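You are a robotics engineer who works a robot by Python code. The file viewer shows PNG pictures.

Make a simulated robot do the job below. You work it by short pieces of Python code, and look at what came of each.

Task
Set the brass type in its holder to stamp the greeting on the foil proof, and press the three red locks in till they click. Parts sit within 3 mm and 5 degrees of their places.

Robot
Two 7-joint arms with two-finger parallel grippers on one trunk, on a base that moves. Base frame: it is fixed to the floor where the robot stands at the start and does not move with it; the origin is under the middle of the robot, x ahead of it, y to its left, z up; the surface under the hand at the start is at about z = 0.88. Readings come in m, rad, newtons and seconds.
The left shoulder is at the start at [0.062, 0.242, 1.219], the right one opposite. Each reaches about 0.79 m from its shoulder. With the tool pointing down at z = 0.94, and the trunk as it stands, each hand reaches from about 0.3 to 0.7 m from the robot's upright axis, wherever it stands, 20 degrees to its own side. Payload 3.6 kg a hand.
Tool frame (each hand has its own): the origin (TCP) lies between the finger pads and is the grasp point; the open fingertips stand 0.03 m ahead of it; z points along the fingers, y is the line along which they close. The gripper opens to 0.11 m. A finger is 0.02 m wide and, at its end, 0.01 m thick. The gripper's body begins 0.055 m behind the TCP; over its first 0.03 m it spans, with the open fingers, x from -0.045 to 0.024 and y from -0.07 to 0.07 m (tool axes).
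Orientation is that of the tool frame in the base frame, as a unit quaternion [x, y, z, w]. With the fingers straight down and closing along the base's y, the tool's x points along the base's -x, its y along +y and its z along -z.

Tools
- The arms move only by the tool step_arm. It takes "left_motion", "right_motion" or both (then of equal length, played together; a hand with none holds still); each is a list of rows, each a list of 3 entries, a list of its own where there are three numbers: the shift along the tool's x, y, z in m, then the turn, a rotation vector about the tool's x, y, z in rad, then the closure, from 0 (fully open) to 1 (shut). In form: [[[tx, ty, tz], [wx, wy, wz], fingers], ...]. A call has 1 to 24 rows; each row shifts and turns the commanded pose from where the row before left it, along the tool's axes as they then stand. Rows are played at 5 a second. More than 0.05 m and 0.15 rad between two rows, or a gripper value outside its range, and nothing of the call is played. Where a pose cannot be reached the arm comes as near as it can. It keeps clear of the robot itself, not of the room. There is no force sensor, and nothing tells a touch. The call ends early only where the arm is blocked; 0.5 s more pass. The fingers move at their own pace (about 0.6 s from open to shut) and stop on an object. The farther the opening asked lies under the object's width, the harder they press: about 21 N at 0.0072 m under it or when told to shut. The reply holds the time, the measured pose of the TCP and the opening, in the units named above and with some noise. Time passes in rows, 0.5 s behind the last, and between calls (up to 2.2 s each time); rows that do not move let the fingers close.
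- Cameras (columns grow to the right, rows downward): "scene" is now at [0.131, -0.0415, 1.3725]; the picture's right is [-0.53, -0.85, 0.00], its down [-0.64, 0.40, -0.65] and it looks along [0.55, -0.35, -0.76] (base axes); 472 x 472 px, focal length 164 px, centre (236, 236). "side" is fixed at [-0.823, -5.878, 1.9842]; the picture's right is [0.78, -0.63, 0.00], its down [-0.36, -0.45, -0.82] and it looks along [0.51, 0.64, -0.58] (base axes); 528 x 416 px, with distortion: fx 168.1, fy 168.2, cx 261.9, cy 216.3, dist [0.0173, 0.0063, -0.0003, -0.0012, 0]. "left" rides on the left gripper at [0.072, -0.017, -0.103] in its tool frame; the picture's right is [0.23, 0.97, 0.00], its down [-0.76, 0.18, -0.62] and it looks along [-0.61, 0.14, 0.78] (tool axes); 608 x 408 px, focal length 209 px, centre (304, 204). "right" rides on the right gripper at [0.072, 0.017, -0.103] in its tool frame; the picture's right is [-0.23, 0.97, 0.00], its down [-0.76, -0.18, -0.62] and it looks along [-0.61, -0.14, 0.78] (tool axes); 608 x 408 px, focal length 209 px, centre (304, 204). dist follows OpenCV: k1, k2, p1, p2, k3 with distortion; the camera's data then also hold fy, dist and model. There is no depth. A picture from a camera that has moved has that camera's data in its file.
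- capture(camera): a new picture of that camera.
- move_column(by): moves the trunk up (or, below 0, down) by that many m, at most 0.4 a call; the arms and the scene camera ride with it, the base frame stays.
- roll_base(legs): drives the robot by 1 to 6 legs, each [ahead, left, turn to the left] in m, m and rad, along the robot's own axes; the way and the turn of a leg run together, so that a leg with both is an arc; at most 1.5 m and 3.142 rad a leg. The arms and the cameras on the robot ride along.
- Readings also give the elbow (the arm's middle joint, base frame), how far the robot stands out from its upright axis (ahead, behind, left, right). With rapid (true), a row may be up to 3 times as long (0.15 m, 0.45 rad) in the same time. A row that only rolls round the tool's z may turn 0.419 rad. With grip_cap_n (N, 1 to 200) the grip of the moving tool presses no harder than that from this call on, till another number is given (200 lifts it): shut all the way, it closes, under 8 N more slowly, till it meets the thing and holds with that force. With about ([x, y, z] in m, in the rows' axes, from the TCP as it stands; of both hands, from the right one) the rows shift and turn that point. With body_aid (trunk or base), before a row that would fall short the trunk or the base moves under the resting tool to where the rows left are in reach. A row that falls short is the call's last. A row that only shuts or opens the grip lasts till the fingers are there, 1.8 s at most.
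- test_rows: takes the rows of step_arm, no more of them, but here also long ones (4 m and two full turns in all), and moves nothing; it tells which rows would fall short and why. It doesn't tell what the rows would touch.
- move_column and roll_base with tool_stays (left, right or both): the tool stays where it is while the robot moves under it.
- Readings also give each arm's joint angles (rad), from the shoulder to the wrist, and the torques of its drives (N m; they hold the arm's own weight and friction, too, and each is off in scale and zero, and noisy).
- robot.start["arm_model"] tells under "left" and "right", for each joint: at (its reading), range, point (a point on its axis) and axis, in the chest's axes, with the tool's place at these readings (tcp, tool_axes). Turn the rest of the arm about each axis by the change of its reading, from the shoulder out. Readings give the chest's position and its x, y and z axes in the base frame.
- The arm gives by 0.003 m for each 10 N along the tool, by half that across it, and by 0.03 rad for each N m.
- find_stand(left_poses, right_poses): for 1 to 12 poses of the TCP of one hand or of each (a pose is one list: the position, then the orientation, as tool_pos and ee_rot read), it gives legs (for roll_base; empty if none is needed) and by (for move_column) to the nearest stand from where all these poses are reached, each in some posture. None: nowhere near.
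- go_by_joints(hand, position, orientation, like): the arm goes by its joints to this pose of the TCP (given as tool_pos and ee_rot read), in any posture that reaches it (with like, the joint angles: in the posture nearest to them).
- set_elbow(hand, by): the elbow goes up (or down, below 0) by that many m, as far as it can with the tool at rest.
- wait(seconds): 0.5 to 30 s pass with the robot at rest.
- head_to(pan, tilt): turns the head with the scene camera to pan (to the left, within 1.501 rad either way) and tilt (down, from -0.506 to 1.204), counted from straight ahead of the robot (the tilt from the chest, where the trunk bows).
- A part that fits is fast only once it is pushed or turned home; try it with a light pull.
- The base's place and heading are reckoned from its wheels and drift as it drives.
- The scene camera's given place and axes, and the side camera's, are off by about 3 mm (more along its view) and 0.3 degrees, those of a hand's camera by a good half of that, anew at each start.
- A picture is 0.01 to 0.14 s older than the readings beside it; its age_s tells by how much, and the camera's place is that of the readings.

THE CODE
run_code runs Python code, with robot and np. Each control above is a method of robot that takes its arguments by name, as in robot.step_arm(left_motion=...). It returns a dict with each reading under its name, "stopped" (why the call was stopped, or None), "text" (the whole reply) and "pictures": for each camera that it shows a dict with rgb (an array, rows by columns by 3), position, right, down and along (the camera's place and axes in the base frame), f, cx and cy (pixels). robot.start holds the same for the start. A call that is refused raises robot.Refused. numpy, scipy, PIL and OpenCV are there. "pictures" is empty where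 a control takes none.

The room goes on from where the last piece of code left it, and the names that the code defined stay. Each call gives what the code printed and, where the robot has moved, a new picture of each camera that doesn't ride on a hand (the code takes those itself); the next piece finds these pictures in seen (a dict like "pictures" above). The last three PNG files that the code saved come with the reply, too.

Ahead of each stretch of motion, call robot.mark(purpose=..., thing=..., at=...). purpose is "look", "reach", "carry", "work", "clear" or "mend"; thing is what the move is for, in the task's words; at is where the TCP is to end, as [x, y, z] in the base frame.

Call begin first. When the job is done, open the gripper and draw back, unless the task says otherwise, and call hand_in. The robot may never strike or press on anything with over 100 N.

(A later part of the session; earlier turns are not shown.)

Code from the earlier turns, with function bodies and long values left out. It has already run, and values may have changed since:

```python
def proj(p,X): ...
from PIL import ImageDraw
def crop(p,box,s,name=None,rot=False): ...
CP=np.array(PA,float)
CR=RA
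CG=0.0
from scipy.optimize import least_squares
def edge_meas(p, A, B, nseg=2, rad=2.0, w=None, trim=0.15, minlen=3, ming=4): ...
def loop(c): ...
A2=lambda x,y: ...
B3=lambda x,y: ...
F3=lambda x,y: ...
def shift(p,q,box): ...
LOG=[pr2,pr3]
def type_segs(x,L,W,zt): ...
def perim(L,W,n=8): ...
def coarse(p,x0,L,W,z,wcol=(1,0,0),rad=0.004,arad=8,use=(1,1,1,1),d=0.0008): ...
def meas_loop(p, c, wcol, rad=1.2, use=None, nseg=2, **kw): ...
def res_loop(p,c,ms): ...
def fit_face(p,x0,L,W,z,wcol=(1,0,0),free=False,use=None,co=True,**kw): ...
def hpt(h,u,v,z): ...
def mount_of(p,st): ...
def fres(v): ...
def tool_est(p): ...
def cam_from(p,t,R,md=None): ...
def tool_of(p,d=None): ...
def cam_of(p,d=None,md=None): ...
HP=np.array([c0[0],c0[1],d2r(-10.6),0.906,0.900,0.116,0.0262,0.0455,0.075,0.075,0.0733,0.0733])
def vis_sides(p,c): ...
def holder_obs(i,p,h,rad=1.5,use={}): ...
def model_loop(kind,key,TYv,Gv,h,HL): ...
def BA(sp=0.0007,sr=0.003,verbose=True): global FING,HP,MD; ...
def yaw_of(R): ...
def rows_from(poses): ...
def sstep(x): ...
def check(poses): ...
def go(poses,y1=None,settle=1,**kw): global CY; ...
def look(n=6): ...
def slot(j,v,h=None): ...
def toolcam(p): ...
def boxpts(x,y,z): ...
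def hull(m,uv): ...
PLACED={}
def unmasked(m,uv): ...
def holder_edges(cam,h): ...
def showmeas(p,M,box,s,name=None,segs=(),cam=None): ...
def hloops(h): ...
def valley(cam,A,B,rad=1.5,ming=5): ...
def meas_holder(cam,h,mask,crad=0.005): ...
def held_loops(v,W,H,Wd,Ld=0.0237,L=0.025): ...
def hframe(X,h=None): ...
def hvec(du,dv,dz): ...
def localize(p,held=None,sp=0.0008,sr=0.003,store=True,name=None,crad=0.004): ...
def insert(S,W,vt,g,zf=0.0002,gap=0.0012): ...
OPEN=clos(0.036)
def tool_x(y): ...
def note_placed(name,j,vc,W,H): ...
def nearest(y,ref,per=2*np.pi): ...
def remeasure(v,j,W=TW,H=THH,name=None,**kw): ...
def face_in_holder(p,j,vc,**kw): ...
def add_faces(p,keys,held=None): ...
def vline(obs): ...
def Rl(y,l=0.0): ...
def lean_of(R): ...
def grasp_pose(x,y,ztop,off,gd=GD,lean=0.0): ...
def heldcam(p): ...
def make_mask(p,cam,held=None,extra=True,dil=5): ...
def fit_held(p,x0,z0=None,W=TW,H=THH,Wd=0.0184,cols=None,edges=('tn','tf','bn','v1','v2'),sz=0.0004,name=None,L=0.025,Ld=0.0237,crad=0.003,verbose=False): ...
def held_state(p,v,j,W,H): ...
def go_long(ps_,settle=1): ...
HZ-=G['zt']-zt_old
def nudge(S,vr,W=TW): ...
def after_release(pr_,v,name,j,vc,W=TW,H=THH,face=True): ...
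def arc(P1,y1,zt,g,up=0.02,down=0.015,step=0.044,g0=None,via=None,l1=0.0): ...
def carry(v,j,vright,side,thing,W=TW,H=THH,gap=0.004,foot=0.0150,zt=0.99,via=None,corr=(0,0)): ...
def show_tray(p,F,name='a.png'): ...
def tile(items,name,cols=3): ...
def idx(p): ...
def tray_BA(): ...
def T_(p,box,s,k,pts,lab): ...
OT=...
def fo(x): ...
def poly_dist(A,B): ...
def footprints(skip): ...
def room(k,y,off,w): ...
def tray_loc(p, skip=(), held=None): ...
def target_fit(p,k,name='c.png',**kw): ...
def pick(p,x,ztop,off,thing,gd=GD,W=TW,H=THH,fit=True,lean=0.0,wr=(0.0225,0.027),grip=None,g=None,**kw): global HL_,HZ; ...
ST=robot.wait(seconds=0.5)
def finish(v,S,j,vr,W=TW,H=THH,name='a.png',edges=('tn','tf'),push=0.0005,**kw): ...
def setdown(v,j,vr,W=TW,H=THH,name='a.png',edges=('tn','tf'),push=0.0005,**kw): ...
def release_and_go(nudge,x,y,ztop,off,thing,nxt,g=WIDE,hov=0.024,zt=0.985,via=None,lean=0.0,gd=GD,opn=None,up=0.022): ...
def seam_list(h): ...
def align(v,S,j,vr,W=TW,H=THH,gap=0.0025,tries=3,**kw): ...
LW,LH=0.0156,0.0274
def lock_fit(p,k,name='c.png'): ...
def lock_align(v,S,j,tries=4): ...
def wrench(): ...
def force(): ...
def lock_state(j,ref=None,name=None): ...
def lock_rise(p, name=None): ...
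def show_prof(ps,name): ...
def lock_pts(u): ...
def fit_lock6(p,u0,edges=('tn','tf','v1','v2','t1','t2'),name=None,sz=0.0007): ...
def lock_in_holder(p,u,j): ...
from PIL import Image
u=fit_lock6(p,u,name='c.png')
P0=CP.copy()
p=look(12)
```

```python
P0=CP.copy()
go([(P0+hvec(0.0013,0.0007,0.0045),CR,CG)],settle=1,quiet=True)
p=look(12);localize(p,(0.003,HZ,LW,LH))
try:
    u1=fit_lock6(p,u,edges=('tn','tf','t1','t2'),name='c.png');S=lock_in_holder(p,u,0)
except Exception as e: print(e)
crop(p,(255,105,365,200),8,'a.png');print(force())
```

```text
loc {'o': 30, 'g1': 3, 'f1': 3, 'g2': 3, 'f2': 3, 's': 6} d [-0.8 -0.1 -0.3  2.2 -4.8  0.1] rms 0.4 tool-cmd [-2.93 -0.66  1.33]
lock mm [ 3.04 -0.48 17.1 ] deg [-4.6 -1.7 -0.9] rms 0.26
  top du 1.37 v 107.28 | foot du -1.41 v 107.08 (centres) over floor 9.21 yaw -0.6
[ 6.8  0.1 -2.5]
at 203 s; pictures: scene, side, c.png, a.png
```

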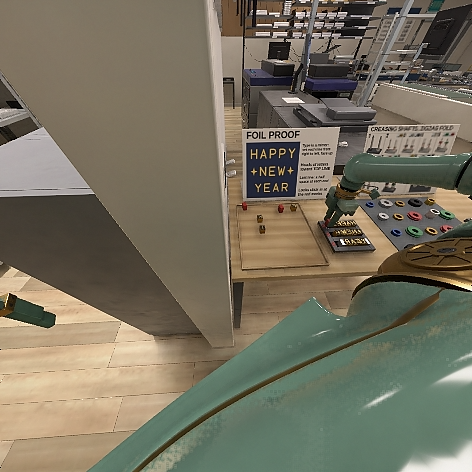

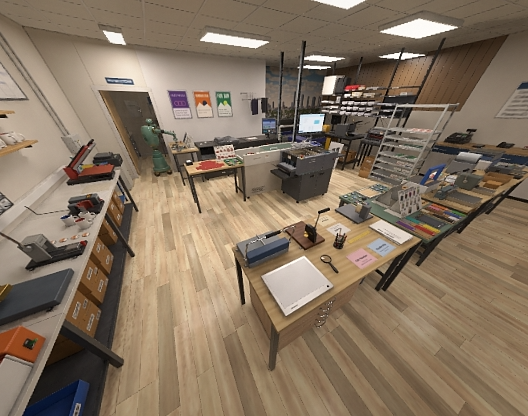

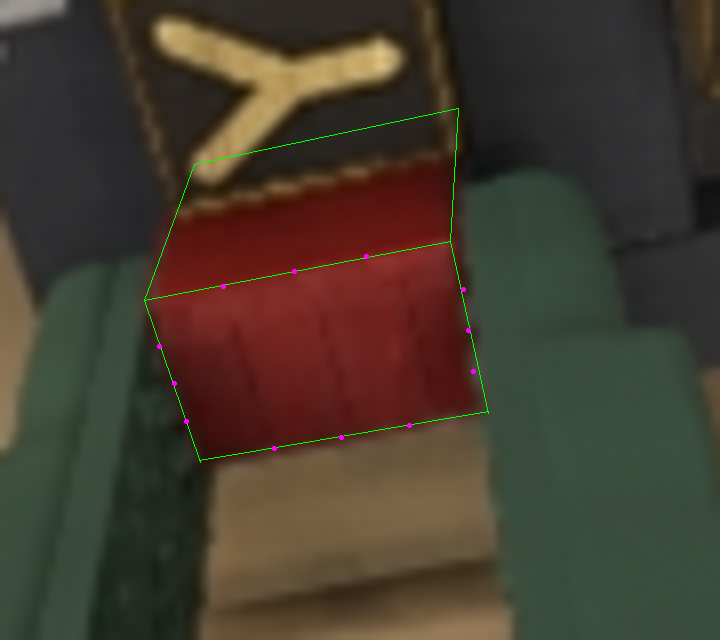

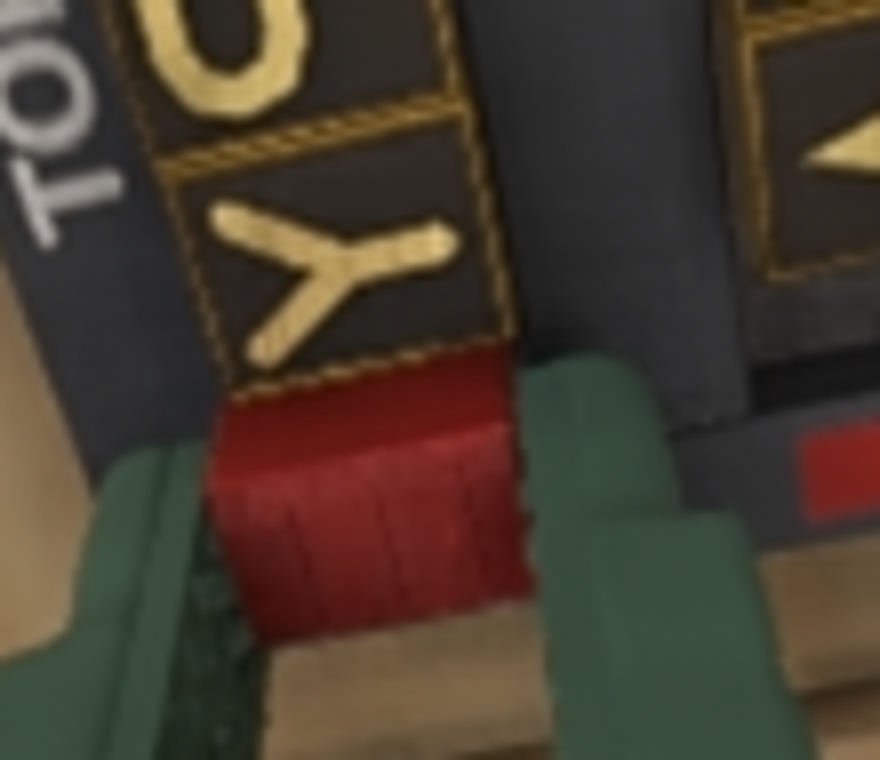

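```python
def fit_lock7(p,u0,frac=0.4,name=None,sz=0.0015):
    tc=toolcam(p);u=np.array(u0,float)
    def EE(x):
        E=dict(lock_pts(x))
        for k in('v1','v2'):
            A,B,od,col=E[k]
            if A[2]>B[2]: A,B=B,A
            E[k]=(A,A+(B-A)*frac,od,col)
        return E
    for it in range(4):
        E=EE(u);M=[]
        for k in ('tn','tf','v1','v2','t1','t2'):
            A,B,od,col=E[k];uv=proj(tc,np.array([A,B]));nn=np.array([-(uv[1]-uv[0])[1],(uv[1]-uv[0])[0]]);sg=np.sign(nn@(proj(tc,A+np.array(od)*1e-4)-uv[0]))
            M+=[(k,)+m for m in edge_meas(tc,A,B,4,2.0,sg*np.array(col,float),trim=0.12,ming=5)]
        def f(x):
            E=EE(x);return np.r_[[(proj(tc,E[m[0]][0]*(1-m[1])+E[m[0]][1]*m[1])-m[2])@m[3]/0.3 for m in M],(x[:3]-u0[:3])/[0.003,0.003,sz],x[3:]/[0.08,0.03,0.05]]
        r=least_squares(f,u,loss='soft_l1',x_scale=1e-3);u=r.x
    print('lock mm',np.round(u[:3]*1e3,2),'deg',np.round(np.degrees(u[3:]),1),'rms',round(float(np.sqrt(np.mean(r.fun[:len(M)]**2))*0.3),2))
    if name: showmeas(p,[M],(262,128,352,208),11,name,[e[:2] for e in lock_pts(u).values()],tc)
    return u
p=look(24);localize(p,(0.003,HZ,LW,LH),name='b.png')
u1=fit_lock7(p,u,name='c.png');S=lock_in_holder(p,u1,0)
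print(face_in_holder(p,0,0.090))
q=dict(p);q['rgb']=255*(np.clip(p['rgb'],0,255)/255)**0.6
crop(q,(265,115,345,195),12,'a.png');print(force())
```

```text
loc {'o': 30, 'g1': 3, 'f1': 3, 'g2': 3, 'f2': 3, 's': 6} d [-0.8 -0.1 -0.3  2.2 -4.8  0.1] rms 0.4 tool-cmd [-2.93 -0.65  1.33]
lock mm [ 3.03 -0.39 17.11] deg [-3.1 -1.3  0.6] rms 0.28
  top du 1.26 v 107.83 | foot du -0.26 v 108.35 (centres) over floor 8.85 yaw -0.6
[ 0.22 89.62  0.13  6.    0.42]
[ 6.8  0.1 -2.5]
at 203 s; pictures: b.png, c.png, a.png
```

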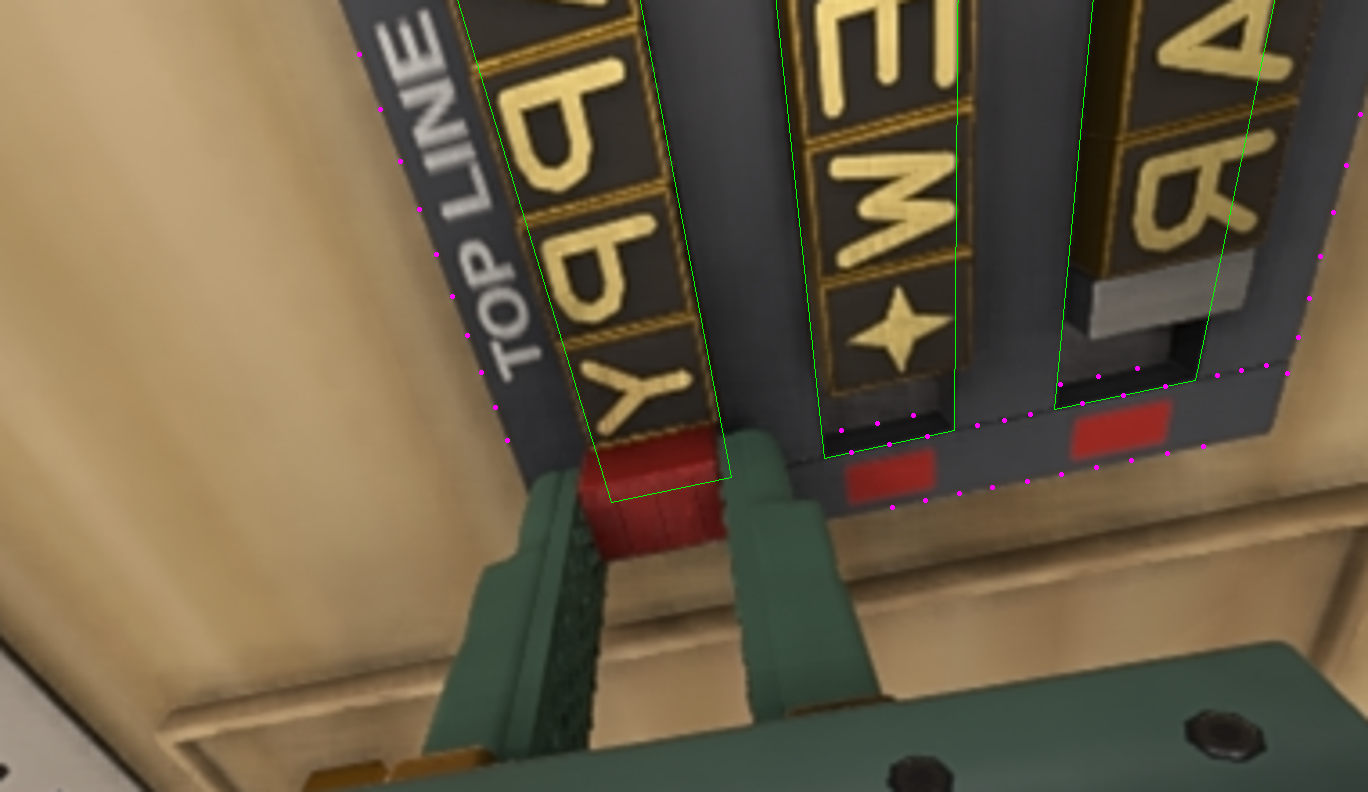

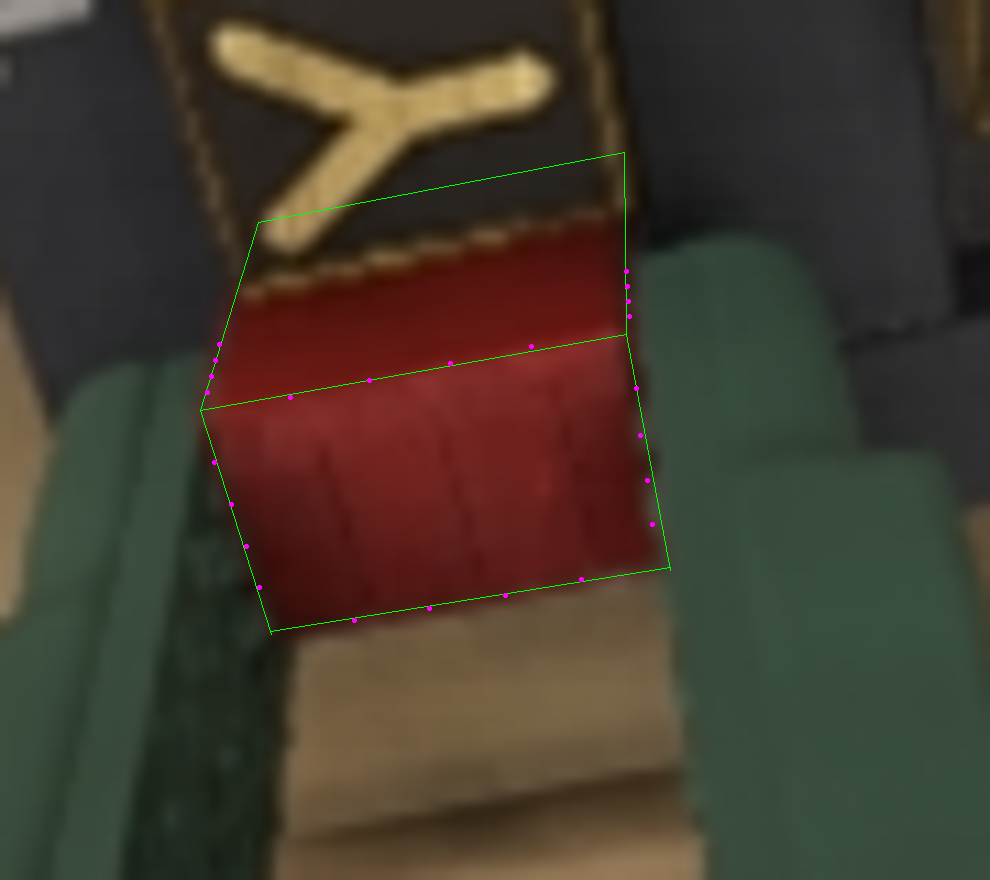

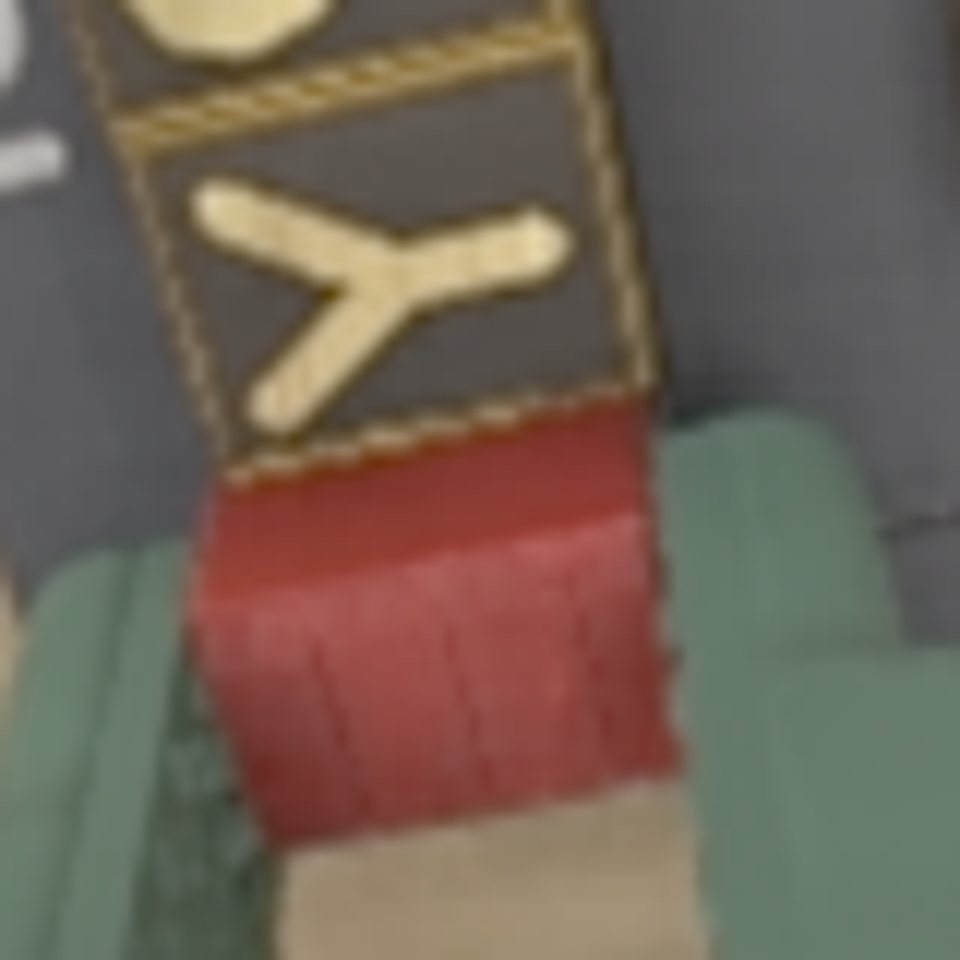

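```python
u=u1;P0=CP.copy()
go([(P0+hvec(-0.0015,0,-0.0035),CR,CG)],settle=1,quiet=True)
p=look(16);localize(p,(0.003,HZ,LW,LH))
u1=fit_lock7(p,u,frac=0.3,name='c.png');S=lock_in_holder(p,u1,0)
print(force(),ST['right_grip_width'])
```

```text
loc {'o': 30, 'g1': 3, 'f1': 3, 'g2': 3, 'f2': 3, 's': 6} d [-0.8 -0.  -0.4 -0.7 -3.   0.3] rms 0.38 tool-cmd [-1.61 -0.85  4.84]
lock mm [ 2.86 -0.42 17.46] deg [-3.  -1.4  1. ] rms 0.27
  top du 1.20 v 108.06 | foot du -0.15 v 108.66 (centres) over floor 8.50 yaw -1.1
[  6.1   1.8 -10.1] 0.0245
at 204 s; pictures: scene, side, c.png
```

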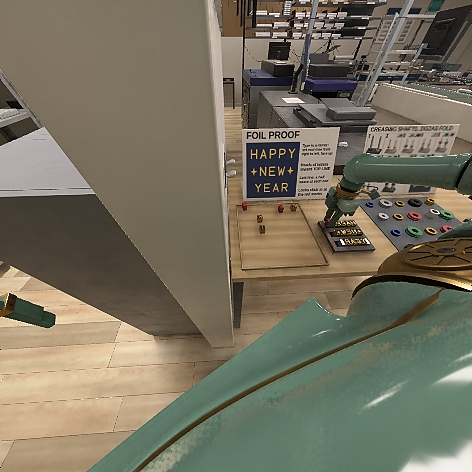

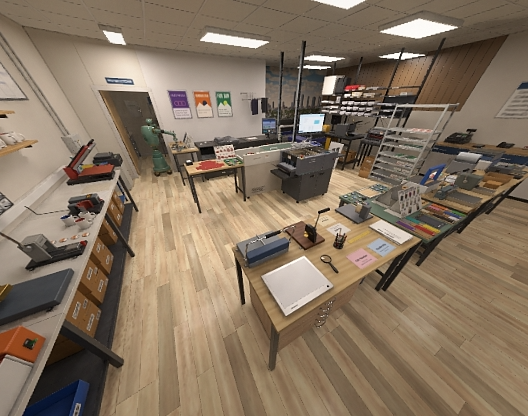

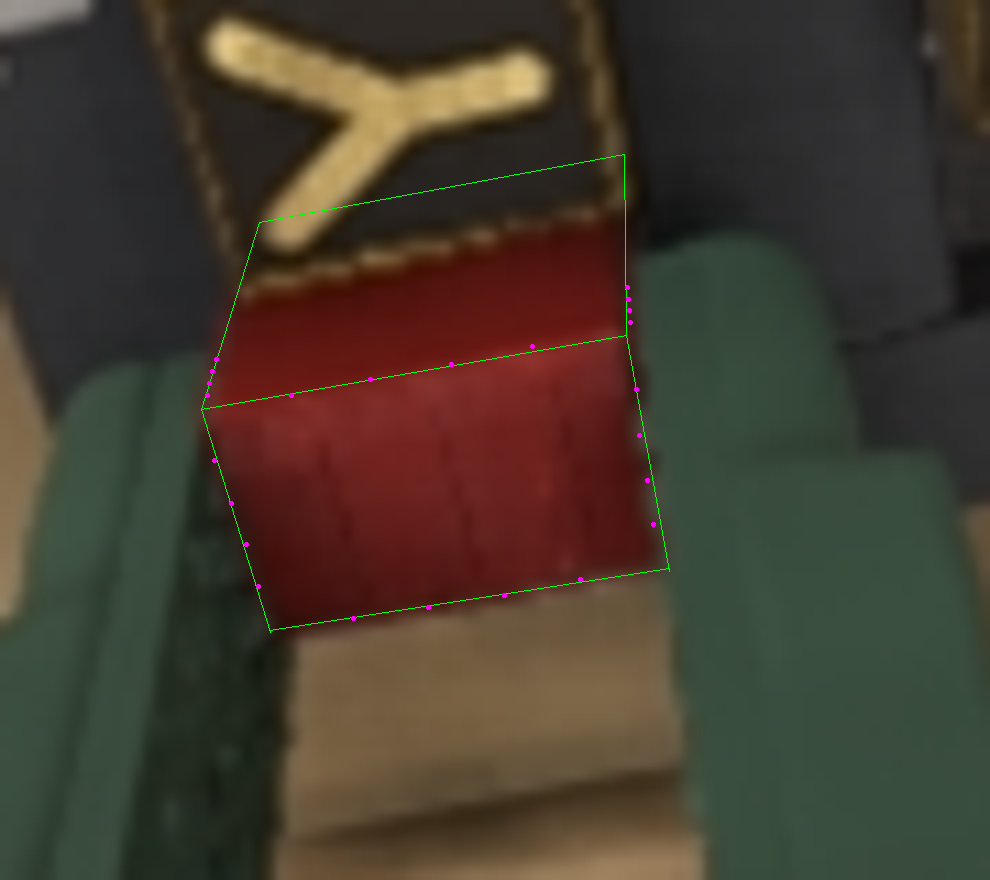

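```python
ps=LOG[-6:]
for q in ps:
    t,R=tool_of(q);h=hframe(t)
    print('tool u %.2f v %.2f z %.2f'%((h[0]-HP[7])*1e3,h[1]*1e3,(h[2]-HP[4])*1e3),'rot vs cmd',np.round((q['cmd'][1].inv()*R).as_rotvec()*1e3,1))
ims=[]
for q in [ps[1],ps[2],ps[4],ps[5]]:
    a=np.clip(q['rgb'],0,255)[140:195,274:330]
    red=np.clip((a[...,0]-a[...,1])*2.5+40,0,255)
    g=255*(a/255)**0.6
    im=Image.fromarray(g.astype(np.uint8)).resize((56*11,55*11),Image.BICUBIC)
    d=ImageDraw.Draw(im)
    for x in range(0,56*11,55): d.line([(x,0),(x,605)],fill=(255,255,255),width=1) if x%110==0 else None
    for y in range(0,605,110): d.line([(0,y),(616,y)],fill=(255,255,255),width=1)
    ims.append(im)
W_=Image.new('RGB',(1232,1210))
for k,im in enumerate(ims): W_.paste(im,((k%2)*616,(k//2)*605))
W_.save('a.png')
for q in [ps[1],ps[2],ps[4],ps[5]]:
    uu=fit_lock7(q,u,frac=0.36,sz=0.004);lock_in_holder(q,uu,0)
```

```text
tool u 0.90 v 113.09 z 58.43 rot vs cmd [ 3.4  0.5 -1.5]
tool u 1.95 v 111.94 z 57.23 rot vs cmd [ 4.4  0.5 -0.8]
tool u 1.10 v 110.89 z 53.81 rot vs cmd [ 8.5  3.  -0.4]
tool u 0.89 v 110.91 z 53.30 rot vs cmd [-1.1  3.7 -0.7]
tool u 0.89 v 110.92 z 53.30 rot vs cmd [-1.1  3.7 -0.7]
tool u 0.72 v 110.98 z 53.31 rot vs cmd [3.1 3.3 1.2]
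lock mm [ 2.97 -0.52 17.89] deg [-3.9 -1.   1.2] rms 0.22
  top du 2.55 v 108.96 | foot du 0.81 v 109.42 (centres) over floor 12.00 yaw -1.1
lock mm [ 3.15 -0.34 17.07] deg [-3.2 -0.9  1.1] rms 0.24
  top du 1.59 v 107.70 | foot du 0.28 v 108.07 (centres) over floor 9.38 yaw -1.0
lock mm [ 2.95 -0.4  17.25] deg [-3.  -1.4  0.8] rms 0.28
  top du 1.27 v 107.90 | foot du -0.17 v 108.48 (centres) over floor 8.71 yaw -0.7
lock mm [ 2.86 -0.44 17.47] deg [-3.1 -1.4  1. ] rms 0.27
  top du 1.21 v 108.06 | foot du -0.16 v 108.63 (centres) over floor 8.49 yaw -1.0
at 204 s; pictures: a.png
```

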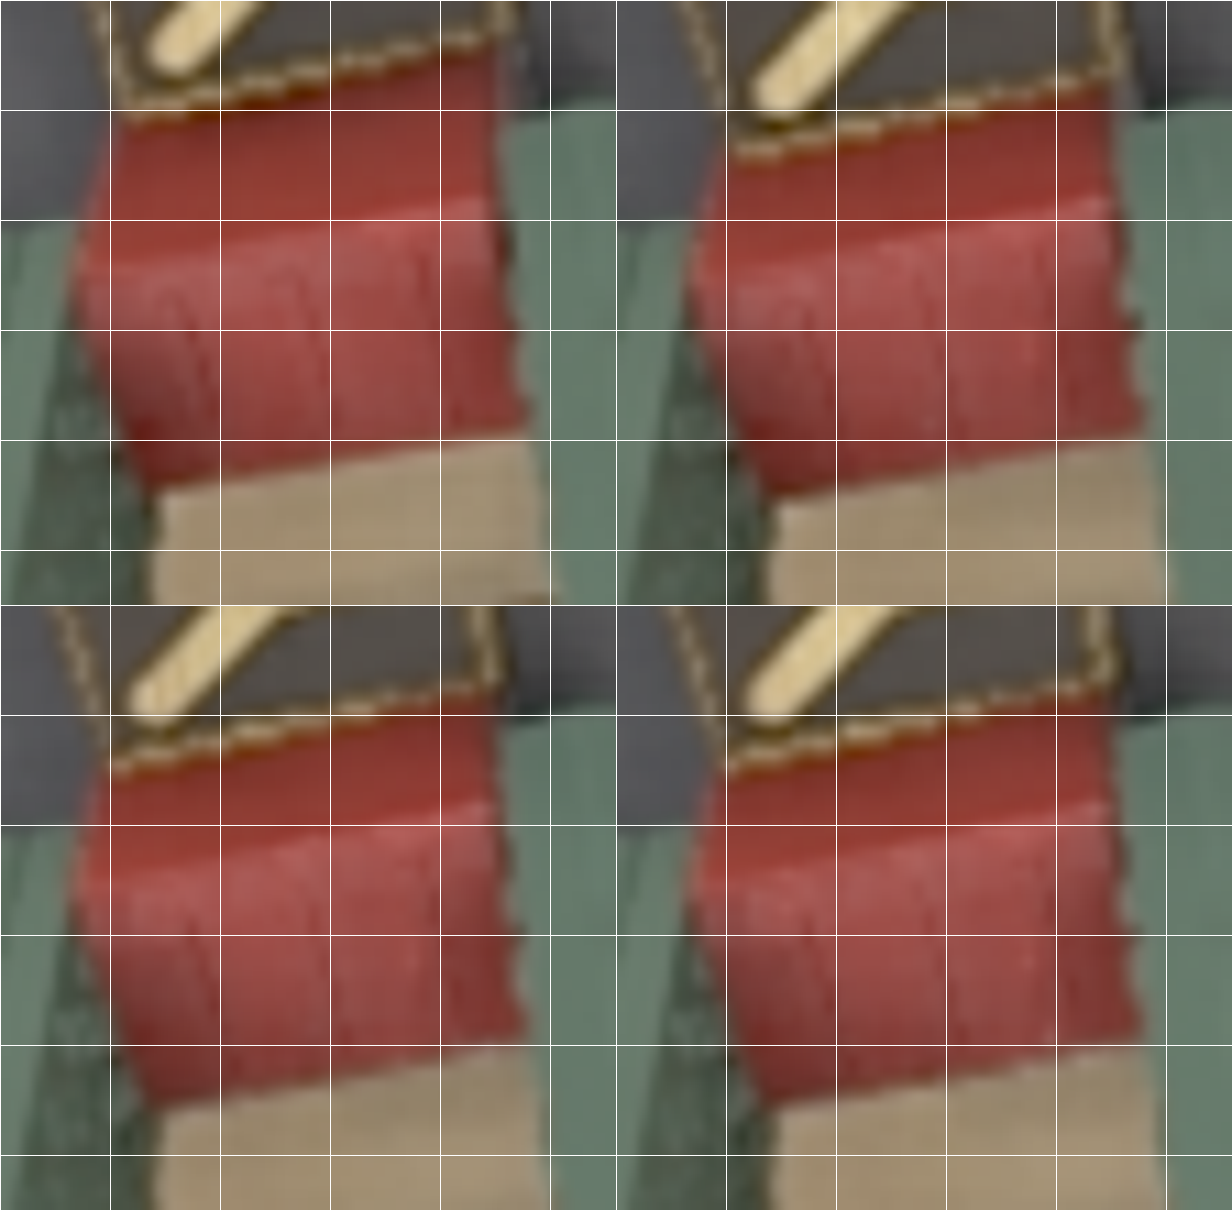

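```python
for i in range(len(LOG)-26,len(LOG)):
    q=LOG[i];t,R=tool_of(q);h=hframe(t);c=hframe(q['cmd'][0])
    s=''
    if abs(h[0]-HP[7])<0.01:
        import io,contextlib
        try:
            with contextlib.redirect_stdout(io.StringIO()): uu=fit_lock7(q,np.r_[0.0034,-0.0004,0.0174,0,0,0],frac=0.2,sz=0.0001)
            tc=toolcam(q);E=lock_pts(uu);s=str(np.round(proj(tc,np.array([E['tf'][0],E['tf'][1],E['tn'][0],E['tn'][1]])).ravel(),1))
        except Exception as e: s=repr(e)
    print(i,'d' in q,'tool u %.2f v %.2f z %.2f | cmd u %.2f v %.2f z %.2f'%((h[0]-HP[7])*1e3,h[1]*1e3,(h[2]-HP[4])*1e3,(c[0]-HP[7])*1e3,c[1]*1e3,(c[2]-HP[4])*1e3),s)
print(LOG[-1].keys());print(PLACED)
```

```text
102 True tool u -92.05 v 100.04 z 40.15 | cmd u -93.81 v 100.79 z 39.67 
103 True tool u -28.57 v 186.14 z 65.92 | cmd u -29.31 v 184.77 z 64.04 
104 False tool u -29.45 v 184.15 z 38.20 | cmd u -29.90 v 183.49 z 36.17 
105 True tool u 2.95 v 113.95 z 61.69 | cmd u 0.00 v 114.05 z 59.89 [286.8 185.  323.1 178.8 280.4 165.1 319.  157.8]
106 True tool u -0.40 v 111.12 z 58.27 | cmd u -2.55 v 111.42 z 56.23 [286.9 185.1 323.2 178.8 280.4 165.2 319.  157.9]
107 True tool u -0.67 v 111.09 z 49.95 | cmd u -2.27 v 111.52 z 48.77 [286.8 185.6 323.1 179.3 280.5 165.3 319.  158. ]
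108 True tool u -0.54 v 111.33 z 45.55 | cmd u -2.27 v 111.52 z 42.77 [286.4 185.9 322.8 180.3 280.5 165.1 319.  158.5]
109 True tool u -0.50 v 111.40 z 45.19 | cmd u -2.27 v 111.52 z 36.77 [286.5 185.8 322.8 180.2 280.5 165.2 319.  158.6]
110 True tool u -1.42 v 111.50 z 49.99 | cmd u -2.27 v 111.52 z 49.27 [286.9 184.9 323.3 177.7 280.4 164.7 319.1 156.5]
111 True tool u -2.11 v 111.26 z 57.81 | cmd u -1.57 v 111.52 z 56.77 [287.1 184.2 323.5 177.4 280.3 164.4 319.1 156.4]
112 True tool u -0.46 v 110.79 z 57.89 | cmd u 0.02 v 111.52 z 56.77 [287.2 184.1 323.4 177.5 280.3 164.3 319.  156.5]
113 True tool u -0.37 v 111.82 z 50.45 | cmd u 0.24 v 111.52 z 49.77 [287.2 184.7 323.5 177.8 280.5 164.6 319.1 156.6]
114 True tool u -0.58 v 111.72 z 45.87 | cmd u 0.24 v 111.52 z 37.77 [286.6 184.9 323.  179.3 280.4 164.3 318.9 157.6]
115 True tool u -0.55 v 111.86 z 45.11 | cmd u 0.24 v 111.52 z 31.77 [286.5 185.7 323.  179.3 280.4 165.  319.1 157.6]
116 True tool u -0.27 v 111.80 z 44.42 | cmd u 1.04 v 111.52 z 43.27 [286.3 185.9 322.8 180.1 280.5 165.1 319.2 158.4]
117 True tool u 0.96 v 110.96 z 47.61 | cmd u 1.44 v 111.52 z 47.77 [286.2 185.7 322.8 179.9 280.6 164.9 319.4 158.1]
118 True tool u 0.50 v 111.41 z 51.42 | cmd u 0.94 v 111.82 z 51.27 [286.3 185.2 322.8 179.4 280.3 164.8 319.  158.1]
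119 True tool u 0.05 v 112.98 z 60.52 | cmd u 0.94 v 113.82 z 60.27 [286.4 184.6 322.7 179.4 280.2 164.5 318.9 158.3]
120 False tool u -0.21 v 113.36 z 59.98 | cmd u 0.94 v 113.82 z 60.27 [286.4 184.6 322.7 179.4 280.2 164.6 318.9 158.3]
121 True tool u 0.06 v 112.98 z 60.52 | cmd u 0.94 v 113.82 z 60.27 [286.4 184.6 322.7 179.4 280.2 164.6 318.9 158.3]
122 True tool u 0.90 v 113.09 z 58.43 | cmd u 2.24 v 112.72 z 57.47 [286.4 184.6 322.7 179.4 280.2 164.6 318.9 158.3]
123 True tool u 1.95 v 111.94 z 57.23 | cmd u 2.94 v 111.42 z 56.67 [286.5 184.7 322.8 179.3 280.2 164.7 318.9 158.2]
124 True tool u 1.10 v 110.89 z 53.81 | cmd u 2.34 v 111.42 z 47.47 [286.4 185.2 322.8 179.5 280.4 165.1 319.3 158.4]
125 True tool u 0.89 v 110.91 z 53.30 | cmd u 3.64 v 112.12 z 51.97 [286.5 185.5 322.9 179.6 280.4 165.3 319.1 158.4]
126 True tool u 0.89 v 110.92 z 53.30 | cmd u 3.64 v 112.12 z 51.97 [286.6 185.5 322.9 179.6 280.4 165.3 319.1 158.4]
127 True tool u 0.72 v 110.98 z 53.31 | cmd u 2.14 v 112.12 z 48.47 [286.5 185.3 322.9 179.6 280.4 165.2 319.1 158.5]
dict_keys(['position', 'right', 'down', 'along', 'f', 'cx', 'cy', 'age_s', 'rgb', 'st', 'cmd', 'te', 'd', 'M'])
{'H': (np.float64(0.47355529473573066), np.float64(-0.5599915881599966), np.float64(-0.18877969069709935), 0.025, 0.0198, np.float64(0.9153901038976329)), 'A1': (np.float64(0.4773085028507361), np.float64(-0.5403469087570271), np.float64(-0.18877969069709935), 0.025, 0.0198, np.float64(0.9153901038976329)), 'P2': (np.float64(0.4810617109657416), np.float64(-0.5207022293540574), np.float64(-0.18877969069709935), 0.025, 0.0198, np.float64(0.9153901038976329)), 'P1': (np.float64(0.4853043547504995), np.float64(-0.5008566794044045), np.float64(-0.19091266709014418), 0.025, 0.0198, np.float64(0.9152963904721937)), 'Y1': (np.float64(0.4890804804274609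), np.float64(-0.4813182333333426), np.float64(-0.19091266709014418), 0.025, 0.0198, np.float64(0.9152963904721937)), 'S2': (np.float64(0.4287550310820306), np.float64(-0.5511397286964252), np.float64(-0.19091266709014418), 0.025, 0.0198, np.float64(0.9152963904721937)), 'N': (np.float64(0.4325691077708208), np.float64(-0.5314049163331919), np.float64(-0.19091266709014418), 0.025, 0.0198, np.float64(0.9152963904721937)), 'E1': (np.float64(0.4363642089536966), np.float64(-0.5117682871160443), np.float64(-0.19091266709014418), 0.025, 0.0198, np.float64(0.9152963904721937)), 'W': (np.float64(0.440140334630658), np.float64(-0.4922298410449824), np.float64(-0.19091266709014418), 0.025, 0.0198, np.float64(0.9152963904721937)), 'S1': (np.float64(0.4439354358135338), np.float64(-0.4725932118278348), np.float64(-0.19091266709014418), 0.025, 0.0198, np.float64(0.9152963904721937)), 'HB': (np.float64(0.38266121117238455), np.float64(-0.5473238644952043), np.float64(-0.19091266709014418), 0.025, 0.0098, np.float64(0.9126963904721936)), 'Y2': (np.float64(0.38550753705954144), np.float64(-0.5325963925823436), np.float64(-0.19091266709014418), 0.025, 0.0198, np.float64(0.9152963904721937)), 'E2': (np.float64(0.38930263824241723), np.float64(-0.512959763365196), np.float64(-0.19091266709014418), 0.025, 0.0198, np.float64(0.9152963904721937)), 'A2': (np.float64(0.393097739425293), np.float64(-0.4933231341480484), np.float64(-0.19091266709014418), 0.025, 0.0198, np.float64(0.9152963904721937)), 'R': (np.float64(0.3968928406081688), np.float64(-0.4736865049309008), np.float64(-0.19091266709014418), 0.025, 0.0198, np.float64(0.9152963904721937)), 'HA': (np.float64(0.39973916649532565), np.float64(-0.4589590330180401), np.float64(-0.19091266709014418), 0.025, 0.0098, np.float64(0.9126963904721936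))}
at 204 s; pictures: none, as the robot has not moved
```

```python
ims=[]
for i in [104,105,106,111,119,121]:
    q=LOG[i]
    print(i,end=' ');uu=fit_lock6(q,np.r_[0.0034,-0.0004,0.0174,0,0,0]);
    if i>104: lock_in_holder(q,uu,0)
    a=np.clip(q['rgb'],0,255)[130:195,272:332]
    g=255*(a/255)**0.6
    im=Image.fromarray(g.astype(np.uint8)).resize((60*8,65*8),Image.BICUBIC)
    d=ImageDraw.Draw(im);tc=toolcam(q)
    for k,e in lock_pts(uu).items():
        for P_ in proj(tc,np.array(e[:2])):
            x,y=(P_[0]-272)*8,(P_[1]-130)*8;d.ellipse([x-2,y-2,x+2,y+2],fill=(0,255,0))
    ims.append(im)
W_=Image.new('RGB',(480*3,520*2))
for k,im in enumerate(ims): W_.paste(im,((k%3)*480,(k//3)*520))
W_.save('a.png')
print(OT)
```

```text
104 lock mm [ 3.01 -0.4  17.65] deg [-1.7 -1.7  0.4] rms 0.32
105 lock mm [ 3.03 -0.36 17.74] deg [-1.4 -0.1  0.5] rms 0.31
  top du 3.39 v 111.01 | foot du 2.83 v 111.21 (centres) over floor 16.54 yaw -0.4
106 lock mm [ 3.05 -0.4  17.68] deg [-2.3  0.3  0.1] rms 0.29
  top du 0.10 v 108.15 | foot du -0.86 v 108.15 (centres) over floor 13.20 yaw -0.0
111 lock mm [ 3.47 -0.18 18.44] deg [ 0.5  0.1 -0.2] rms 0.33
  top du -1.87 v 107.84 | foot du -1.52 v 107.89 (centres) over floor 11.97 yaw 0.2
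119 lock mm [ 3.39 -0.54 17.18] deg [-5.2 -0.1  0.9] rms 0.21
  top du 0.67 v 109.58 | foot du -1.68 v 109.63 (centres) over floor 16.05 yaw -0.8
121 lock mm [ 3.4  -0.53 17.16] deg [-5.2 -0.1  0.8] rms 0.2
  top du 0.67 v 109.57 | foot du -1.68 v 109.63 (centres) over floor 16.07 yaw -0.8
{'L1': array([ 0.4777, -0.3867, -0.1421]), 'L2': array([ 0.6396, -0.3288, -0.0579]), 'L3': array([ 0.6941, -0.1766,  0.0686]), 'HA': array([ 0.5804, -0.2508, -0.8657]), 'HB': array([ 0.5635, -0.1549,  1.3304])}
at 204 s; pictures: a.png
```

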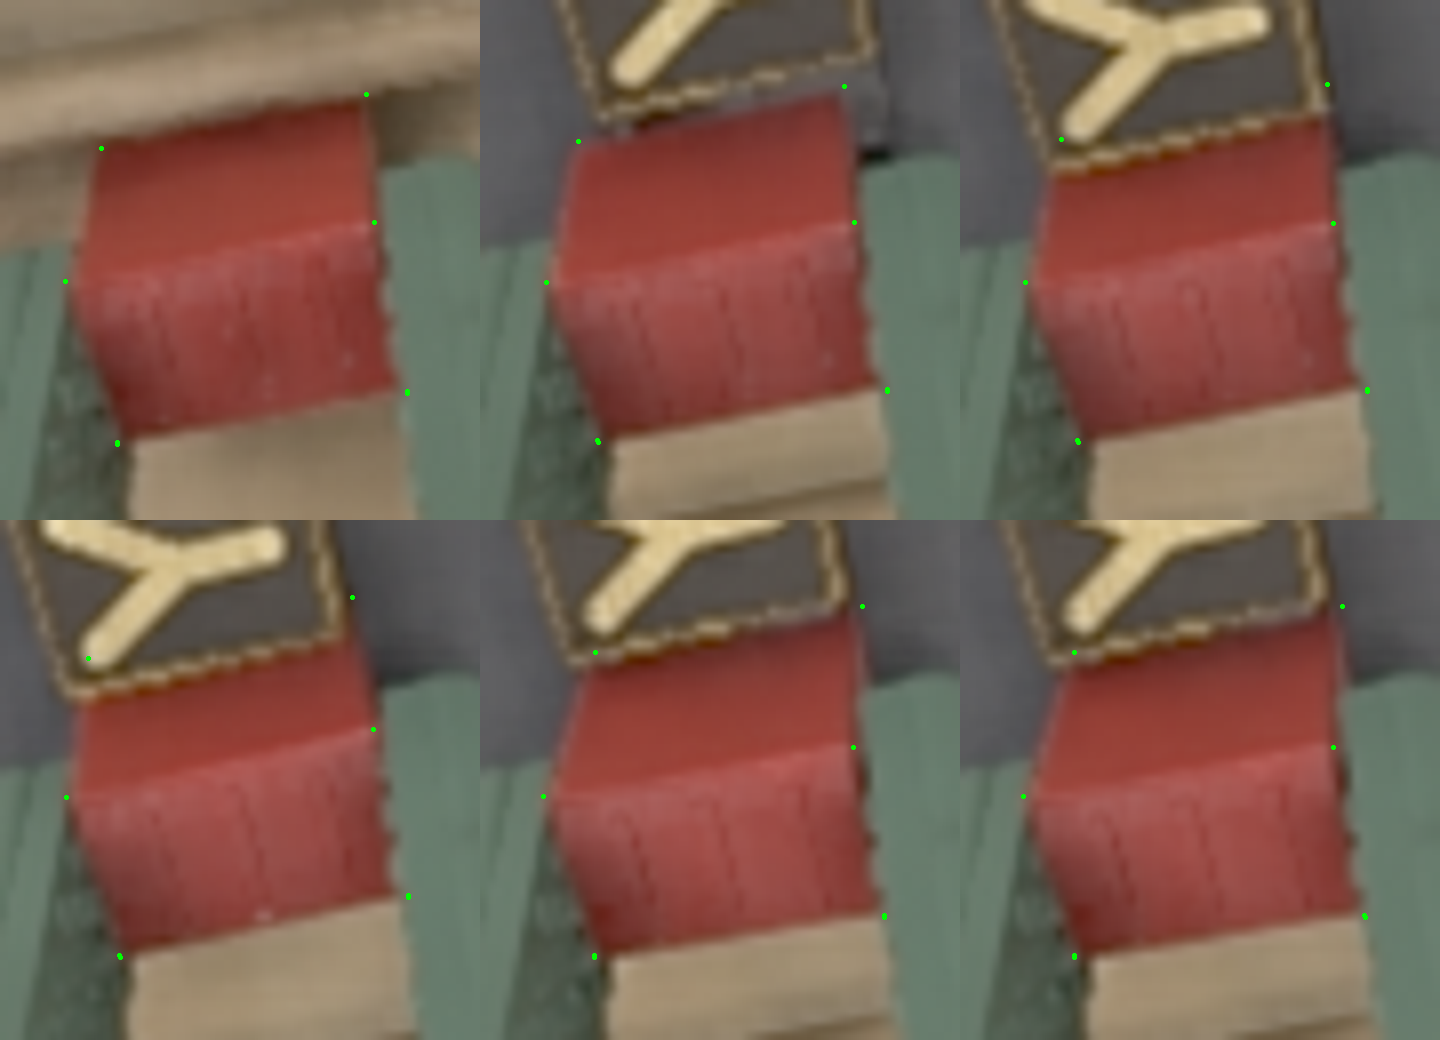

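```python
P0=CP.copy()
go([(P0+hvec(-0.0015,-0.0003,0.0062),CR,CG),(P0+hvec(-0.0037,-0.0005,0.0066),CR,CG)],settle=1,quiet=True)
p=lock_state(0,name='a.png')
u1=fit_lock7(p,u,frac=0.36,name='c.png');S=lock_in_holder(p,u1,0)
print('ref');uu=fit_lock7(LOG[106],u,frac=0.36);lock_in_holder(LOG[106],uu,0)
```

```text
loc {'o': 30, 'g1': 3, 'f1': 3, 'g2': 3, 'f2': 3, 's': 6} d [-0.4 -0.7  0.1  1.2 -2.  -1.6] rms 0.41 tool-cmd [ 0.27  0.24 -0.04]
  tool u -1.34 v 111.90; z over rim 44.44; foot if no slip 10.20 mm F [-1.2  0.   2.3] [5.91, 13.97, 10.06, -0.87, -0.02, -0.1, -0.11] w 0.0245
lock mm [ 2.89 -0.43 17.43] deg [-3.1 -1.   0.5] rms 0.28
  top du -0.90 v 109.09 | foot du -2.32 v 109.70 (centres) over floor 10.24 yaw -0.5
ref
lock mm [ 2.73 -0.4  18.21] deg [-2.2 -0.6  0.7] rms 0.32
  top du 0.10 v 108.47 | foot du -0.82 v 108.87 (centres) over floor 12.67 yaw -0.6
at 204 s; pictures: scene, side, a.png, c.png
```

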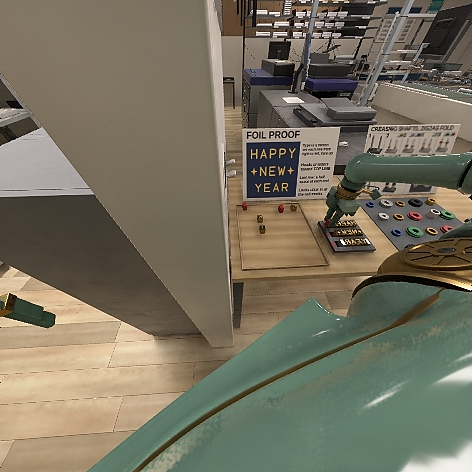

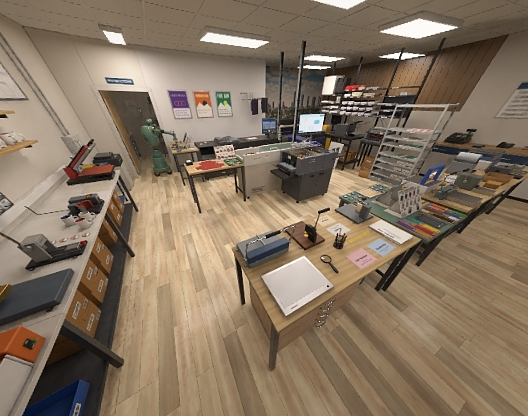

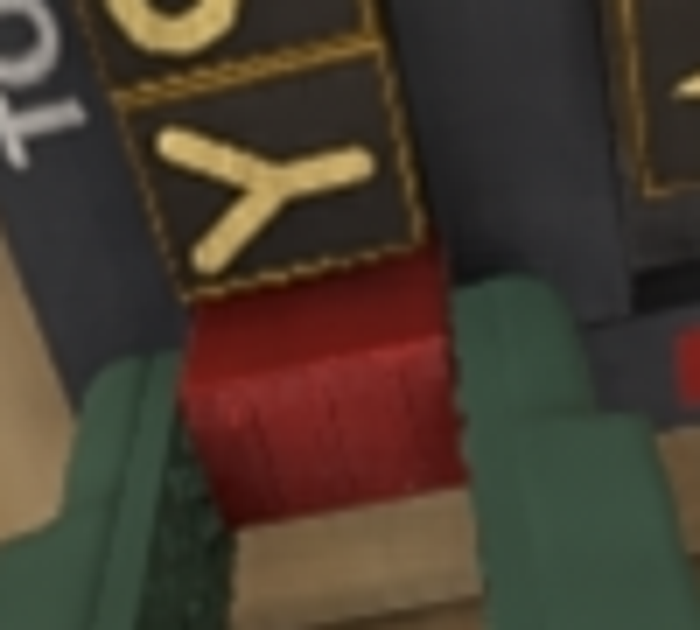

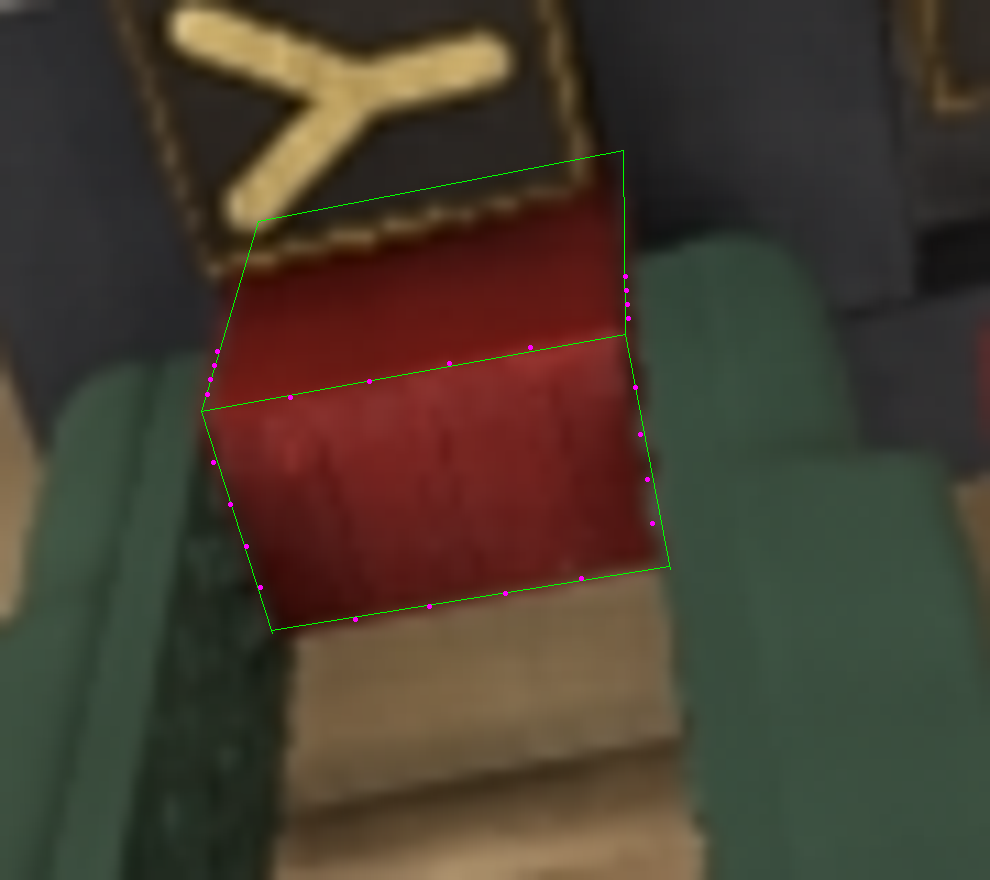

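```python
P0=CP.copy()
go([(P0+hvec(0.0021,-0.0004,0.0),CR,CG)],settle=1,quiet=True)
p=lock_state(0,name='a.png')
u1=fit_lock7(p,u,frac=0.36);S=lock_in_holder(p,u1,0)
```

```text
loc {'o': 30, 'g1': 3, 'f1': 3, 'g2': 3, 'f2': 3, 's': 6} d [-1.4 -0.6 -0.5  1.  -0.8 -1.8] rms 0.32 tool-cmd [-0.54 -0.21  0.35]
  tool u 0.06 v 110.91; z over rim 44.83; foot if no slip 10.59 mm F [-1.8  0.6  3.7] [6.33, 14.23, 10.16, -0.46, -0.19, 0.06, -0.05] w 0.0245
lock mm [ 2.83 -0.46 17.57] deg [-3.  -1.3  0.7] rms 0.27
  top du 0.50 v 108.16 | foot du -0.96 v 108.92 (centres) over floor 10.49 yaw -0.7
at 205 s; pictures: scene, side, a.png
```

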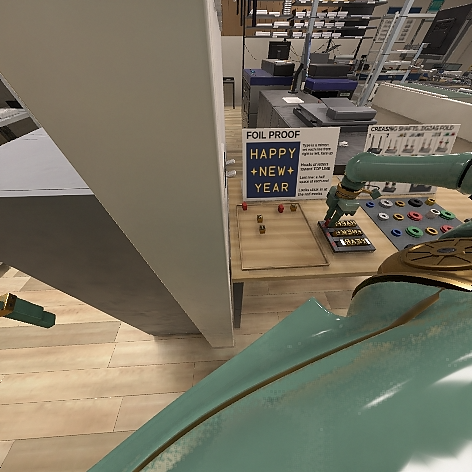

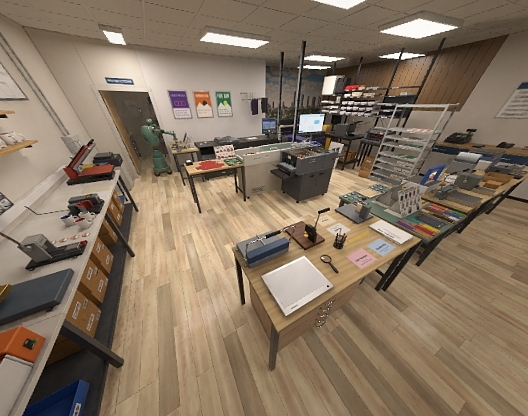

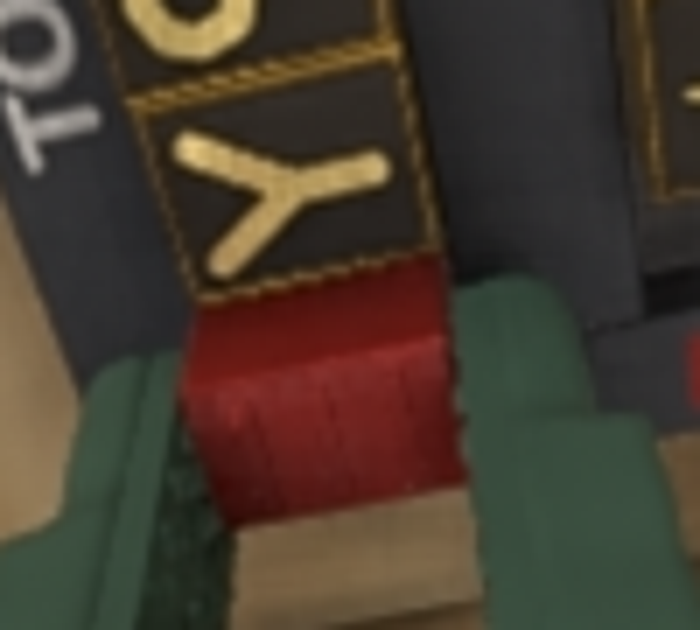

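```python
P0=CP.copy()
go([(P0+hvec(0.0001,0.0,-0.003),CR,CG),(P0+hvec(0.0001,0.0,-0.0062),CR,CG)],settle=1,quiet=True)
p=lock_state(0,name='a.png')
```

```text
loc {'o': 32, 'g1': 2, 'f1': 3, 'g2': 3, 'f2': 3, 's': 6} d [-0.6 -0.4  1.5  1.5 -2.9 -1.5] rms 0.38 tool-cmd [-0.44 -0.5   0.51]
  tool u 0.31 v 110.64; z over rim 38.80; foot if no slip 4.56 mm F [-3.2  0.4  4.8] [5.95, 14.83, 10.18, -0.42, -0.11, 0.09, -0.06] w 0.0245
at 206 s; pictures: scene, side, a.png
```

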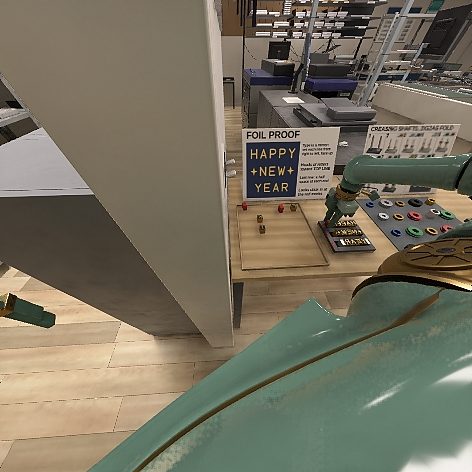

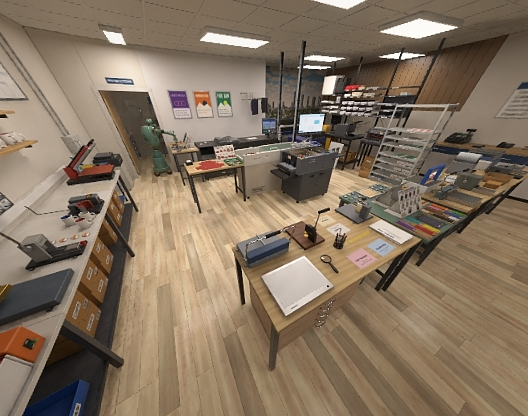

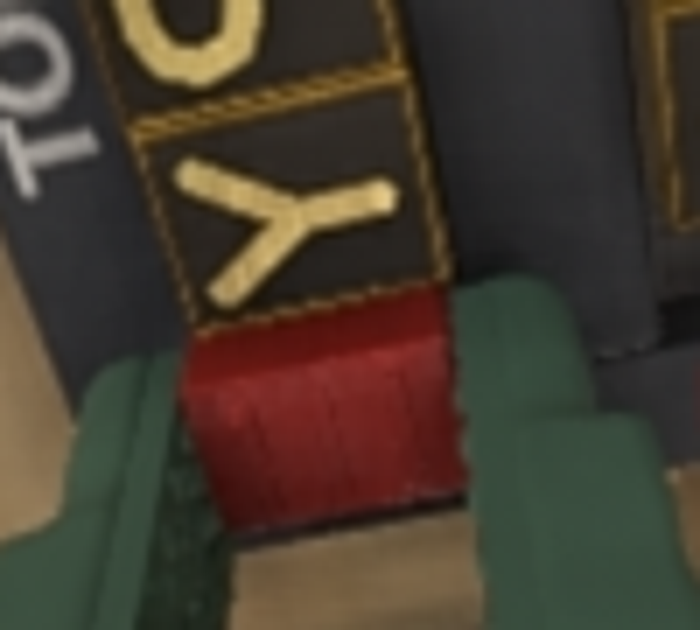

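```python
pin=p
go([(CP,CR,OPEN)],settle=0,quiet=True)
p=look(16);localize(p,(0.003,HZ+0.004,LW,LH));prel=p
crop(p,(255,110,355,200),10,'a.png')
show_prof([pin,prel,LOG[109],LOG[116]],'b.png')
t=hframe(tool_of(p)[0]);print((t-[HP[7],0,HP[4]])*1e3,ST['right_grip_width'])
```

```text
loc {'o': 33, 'g1': 1, 'f1': 2, 'g2': 3, 'f2': 3, 's': 6} d [-0.7 -0.2 -0.1  1.3 -5.4 -1.7] rms 0.36 tool-cmd [-0.09 -0.32 -0.11]
[  0.6135 110.8881  48.7636] 0.0358
at 206 s; pictures: scene, side, a.png, b.png
```

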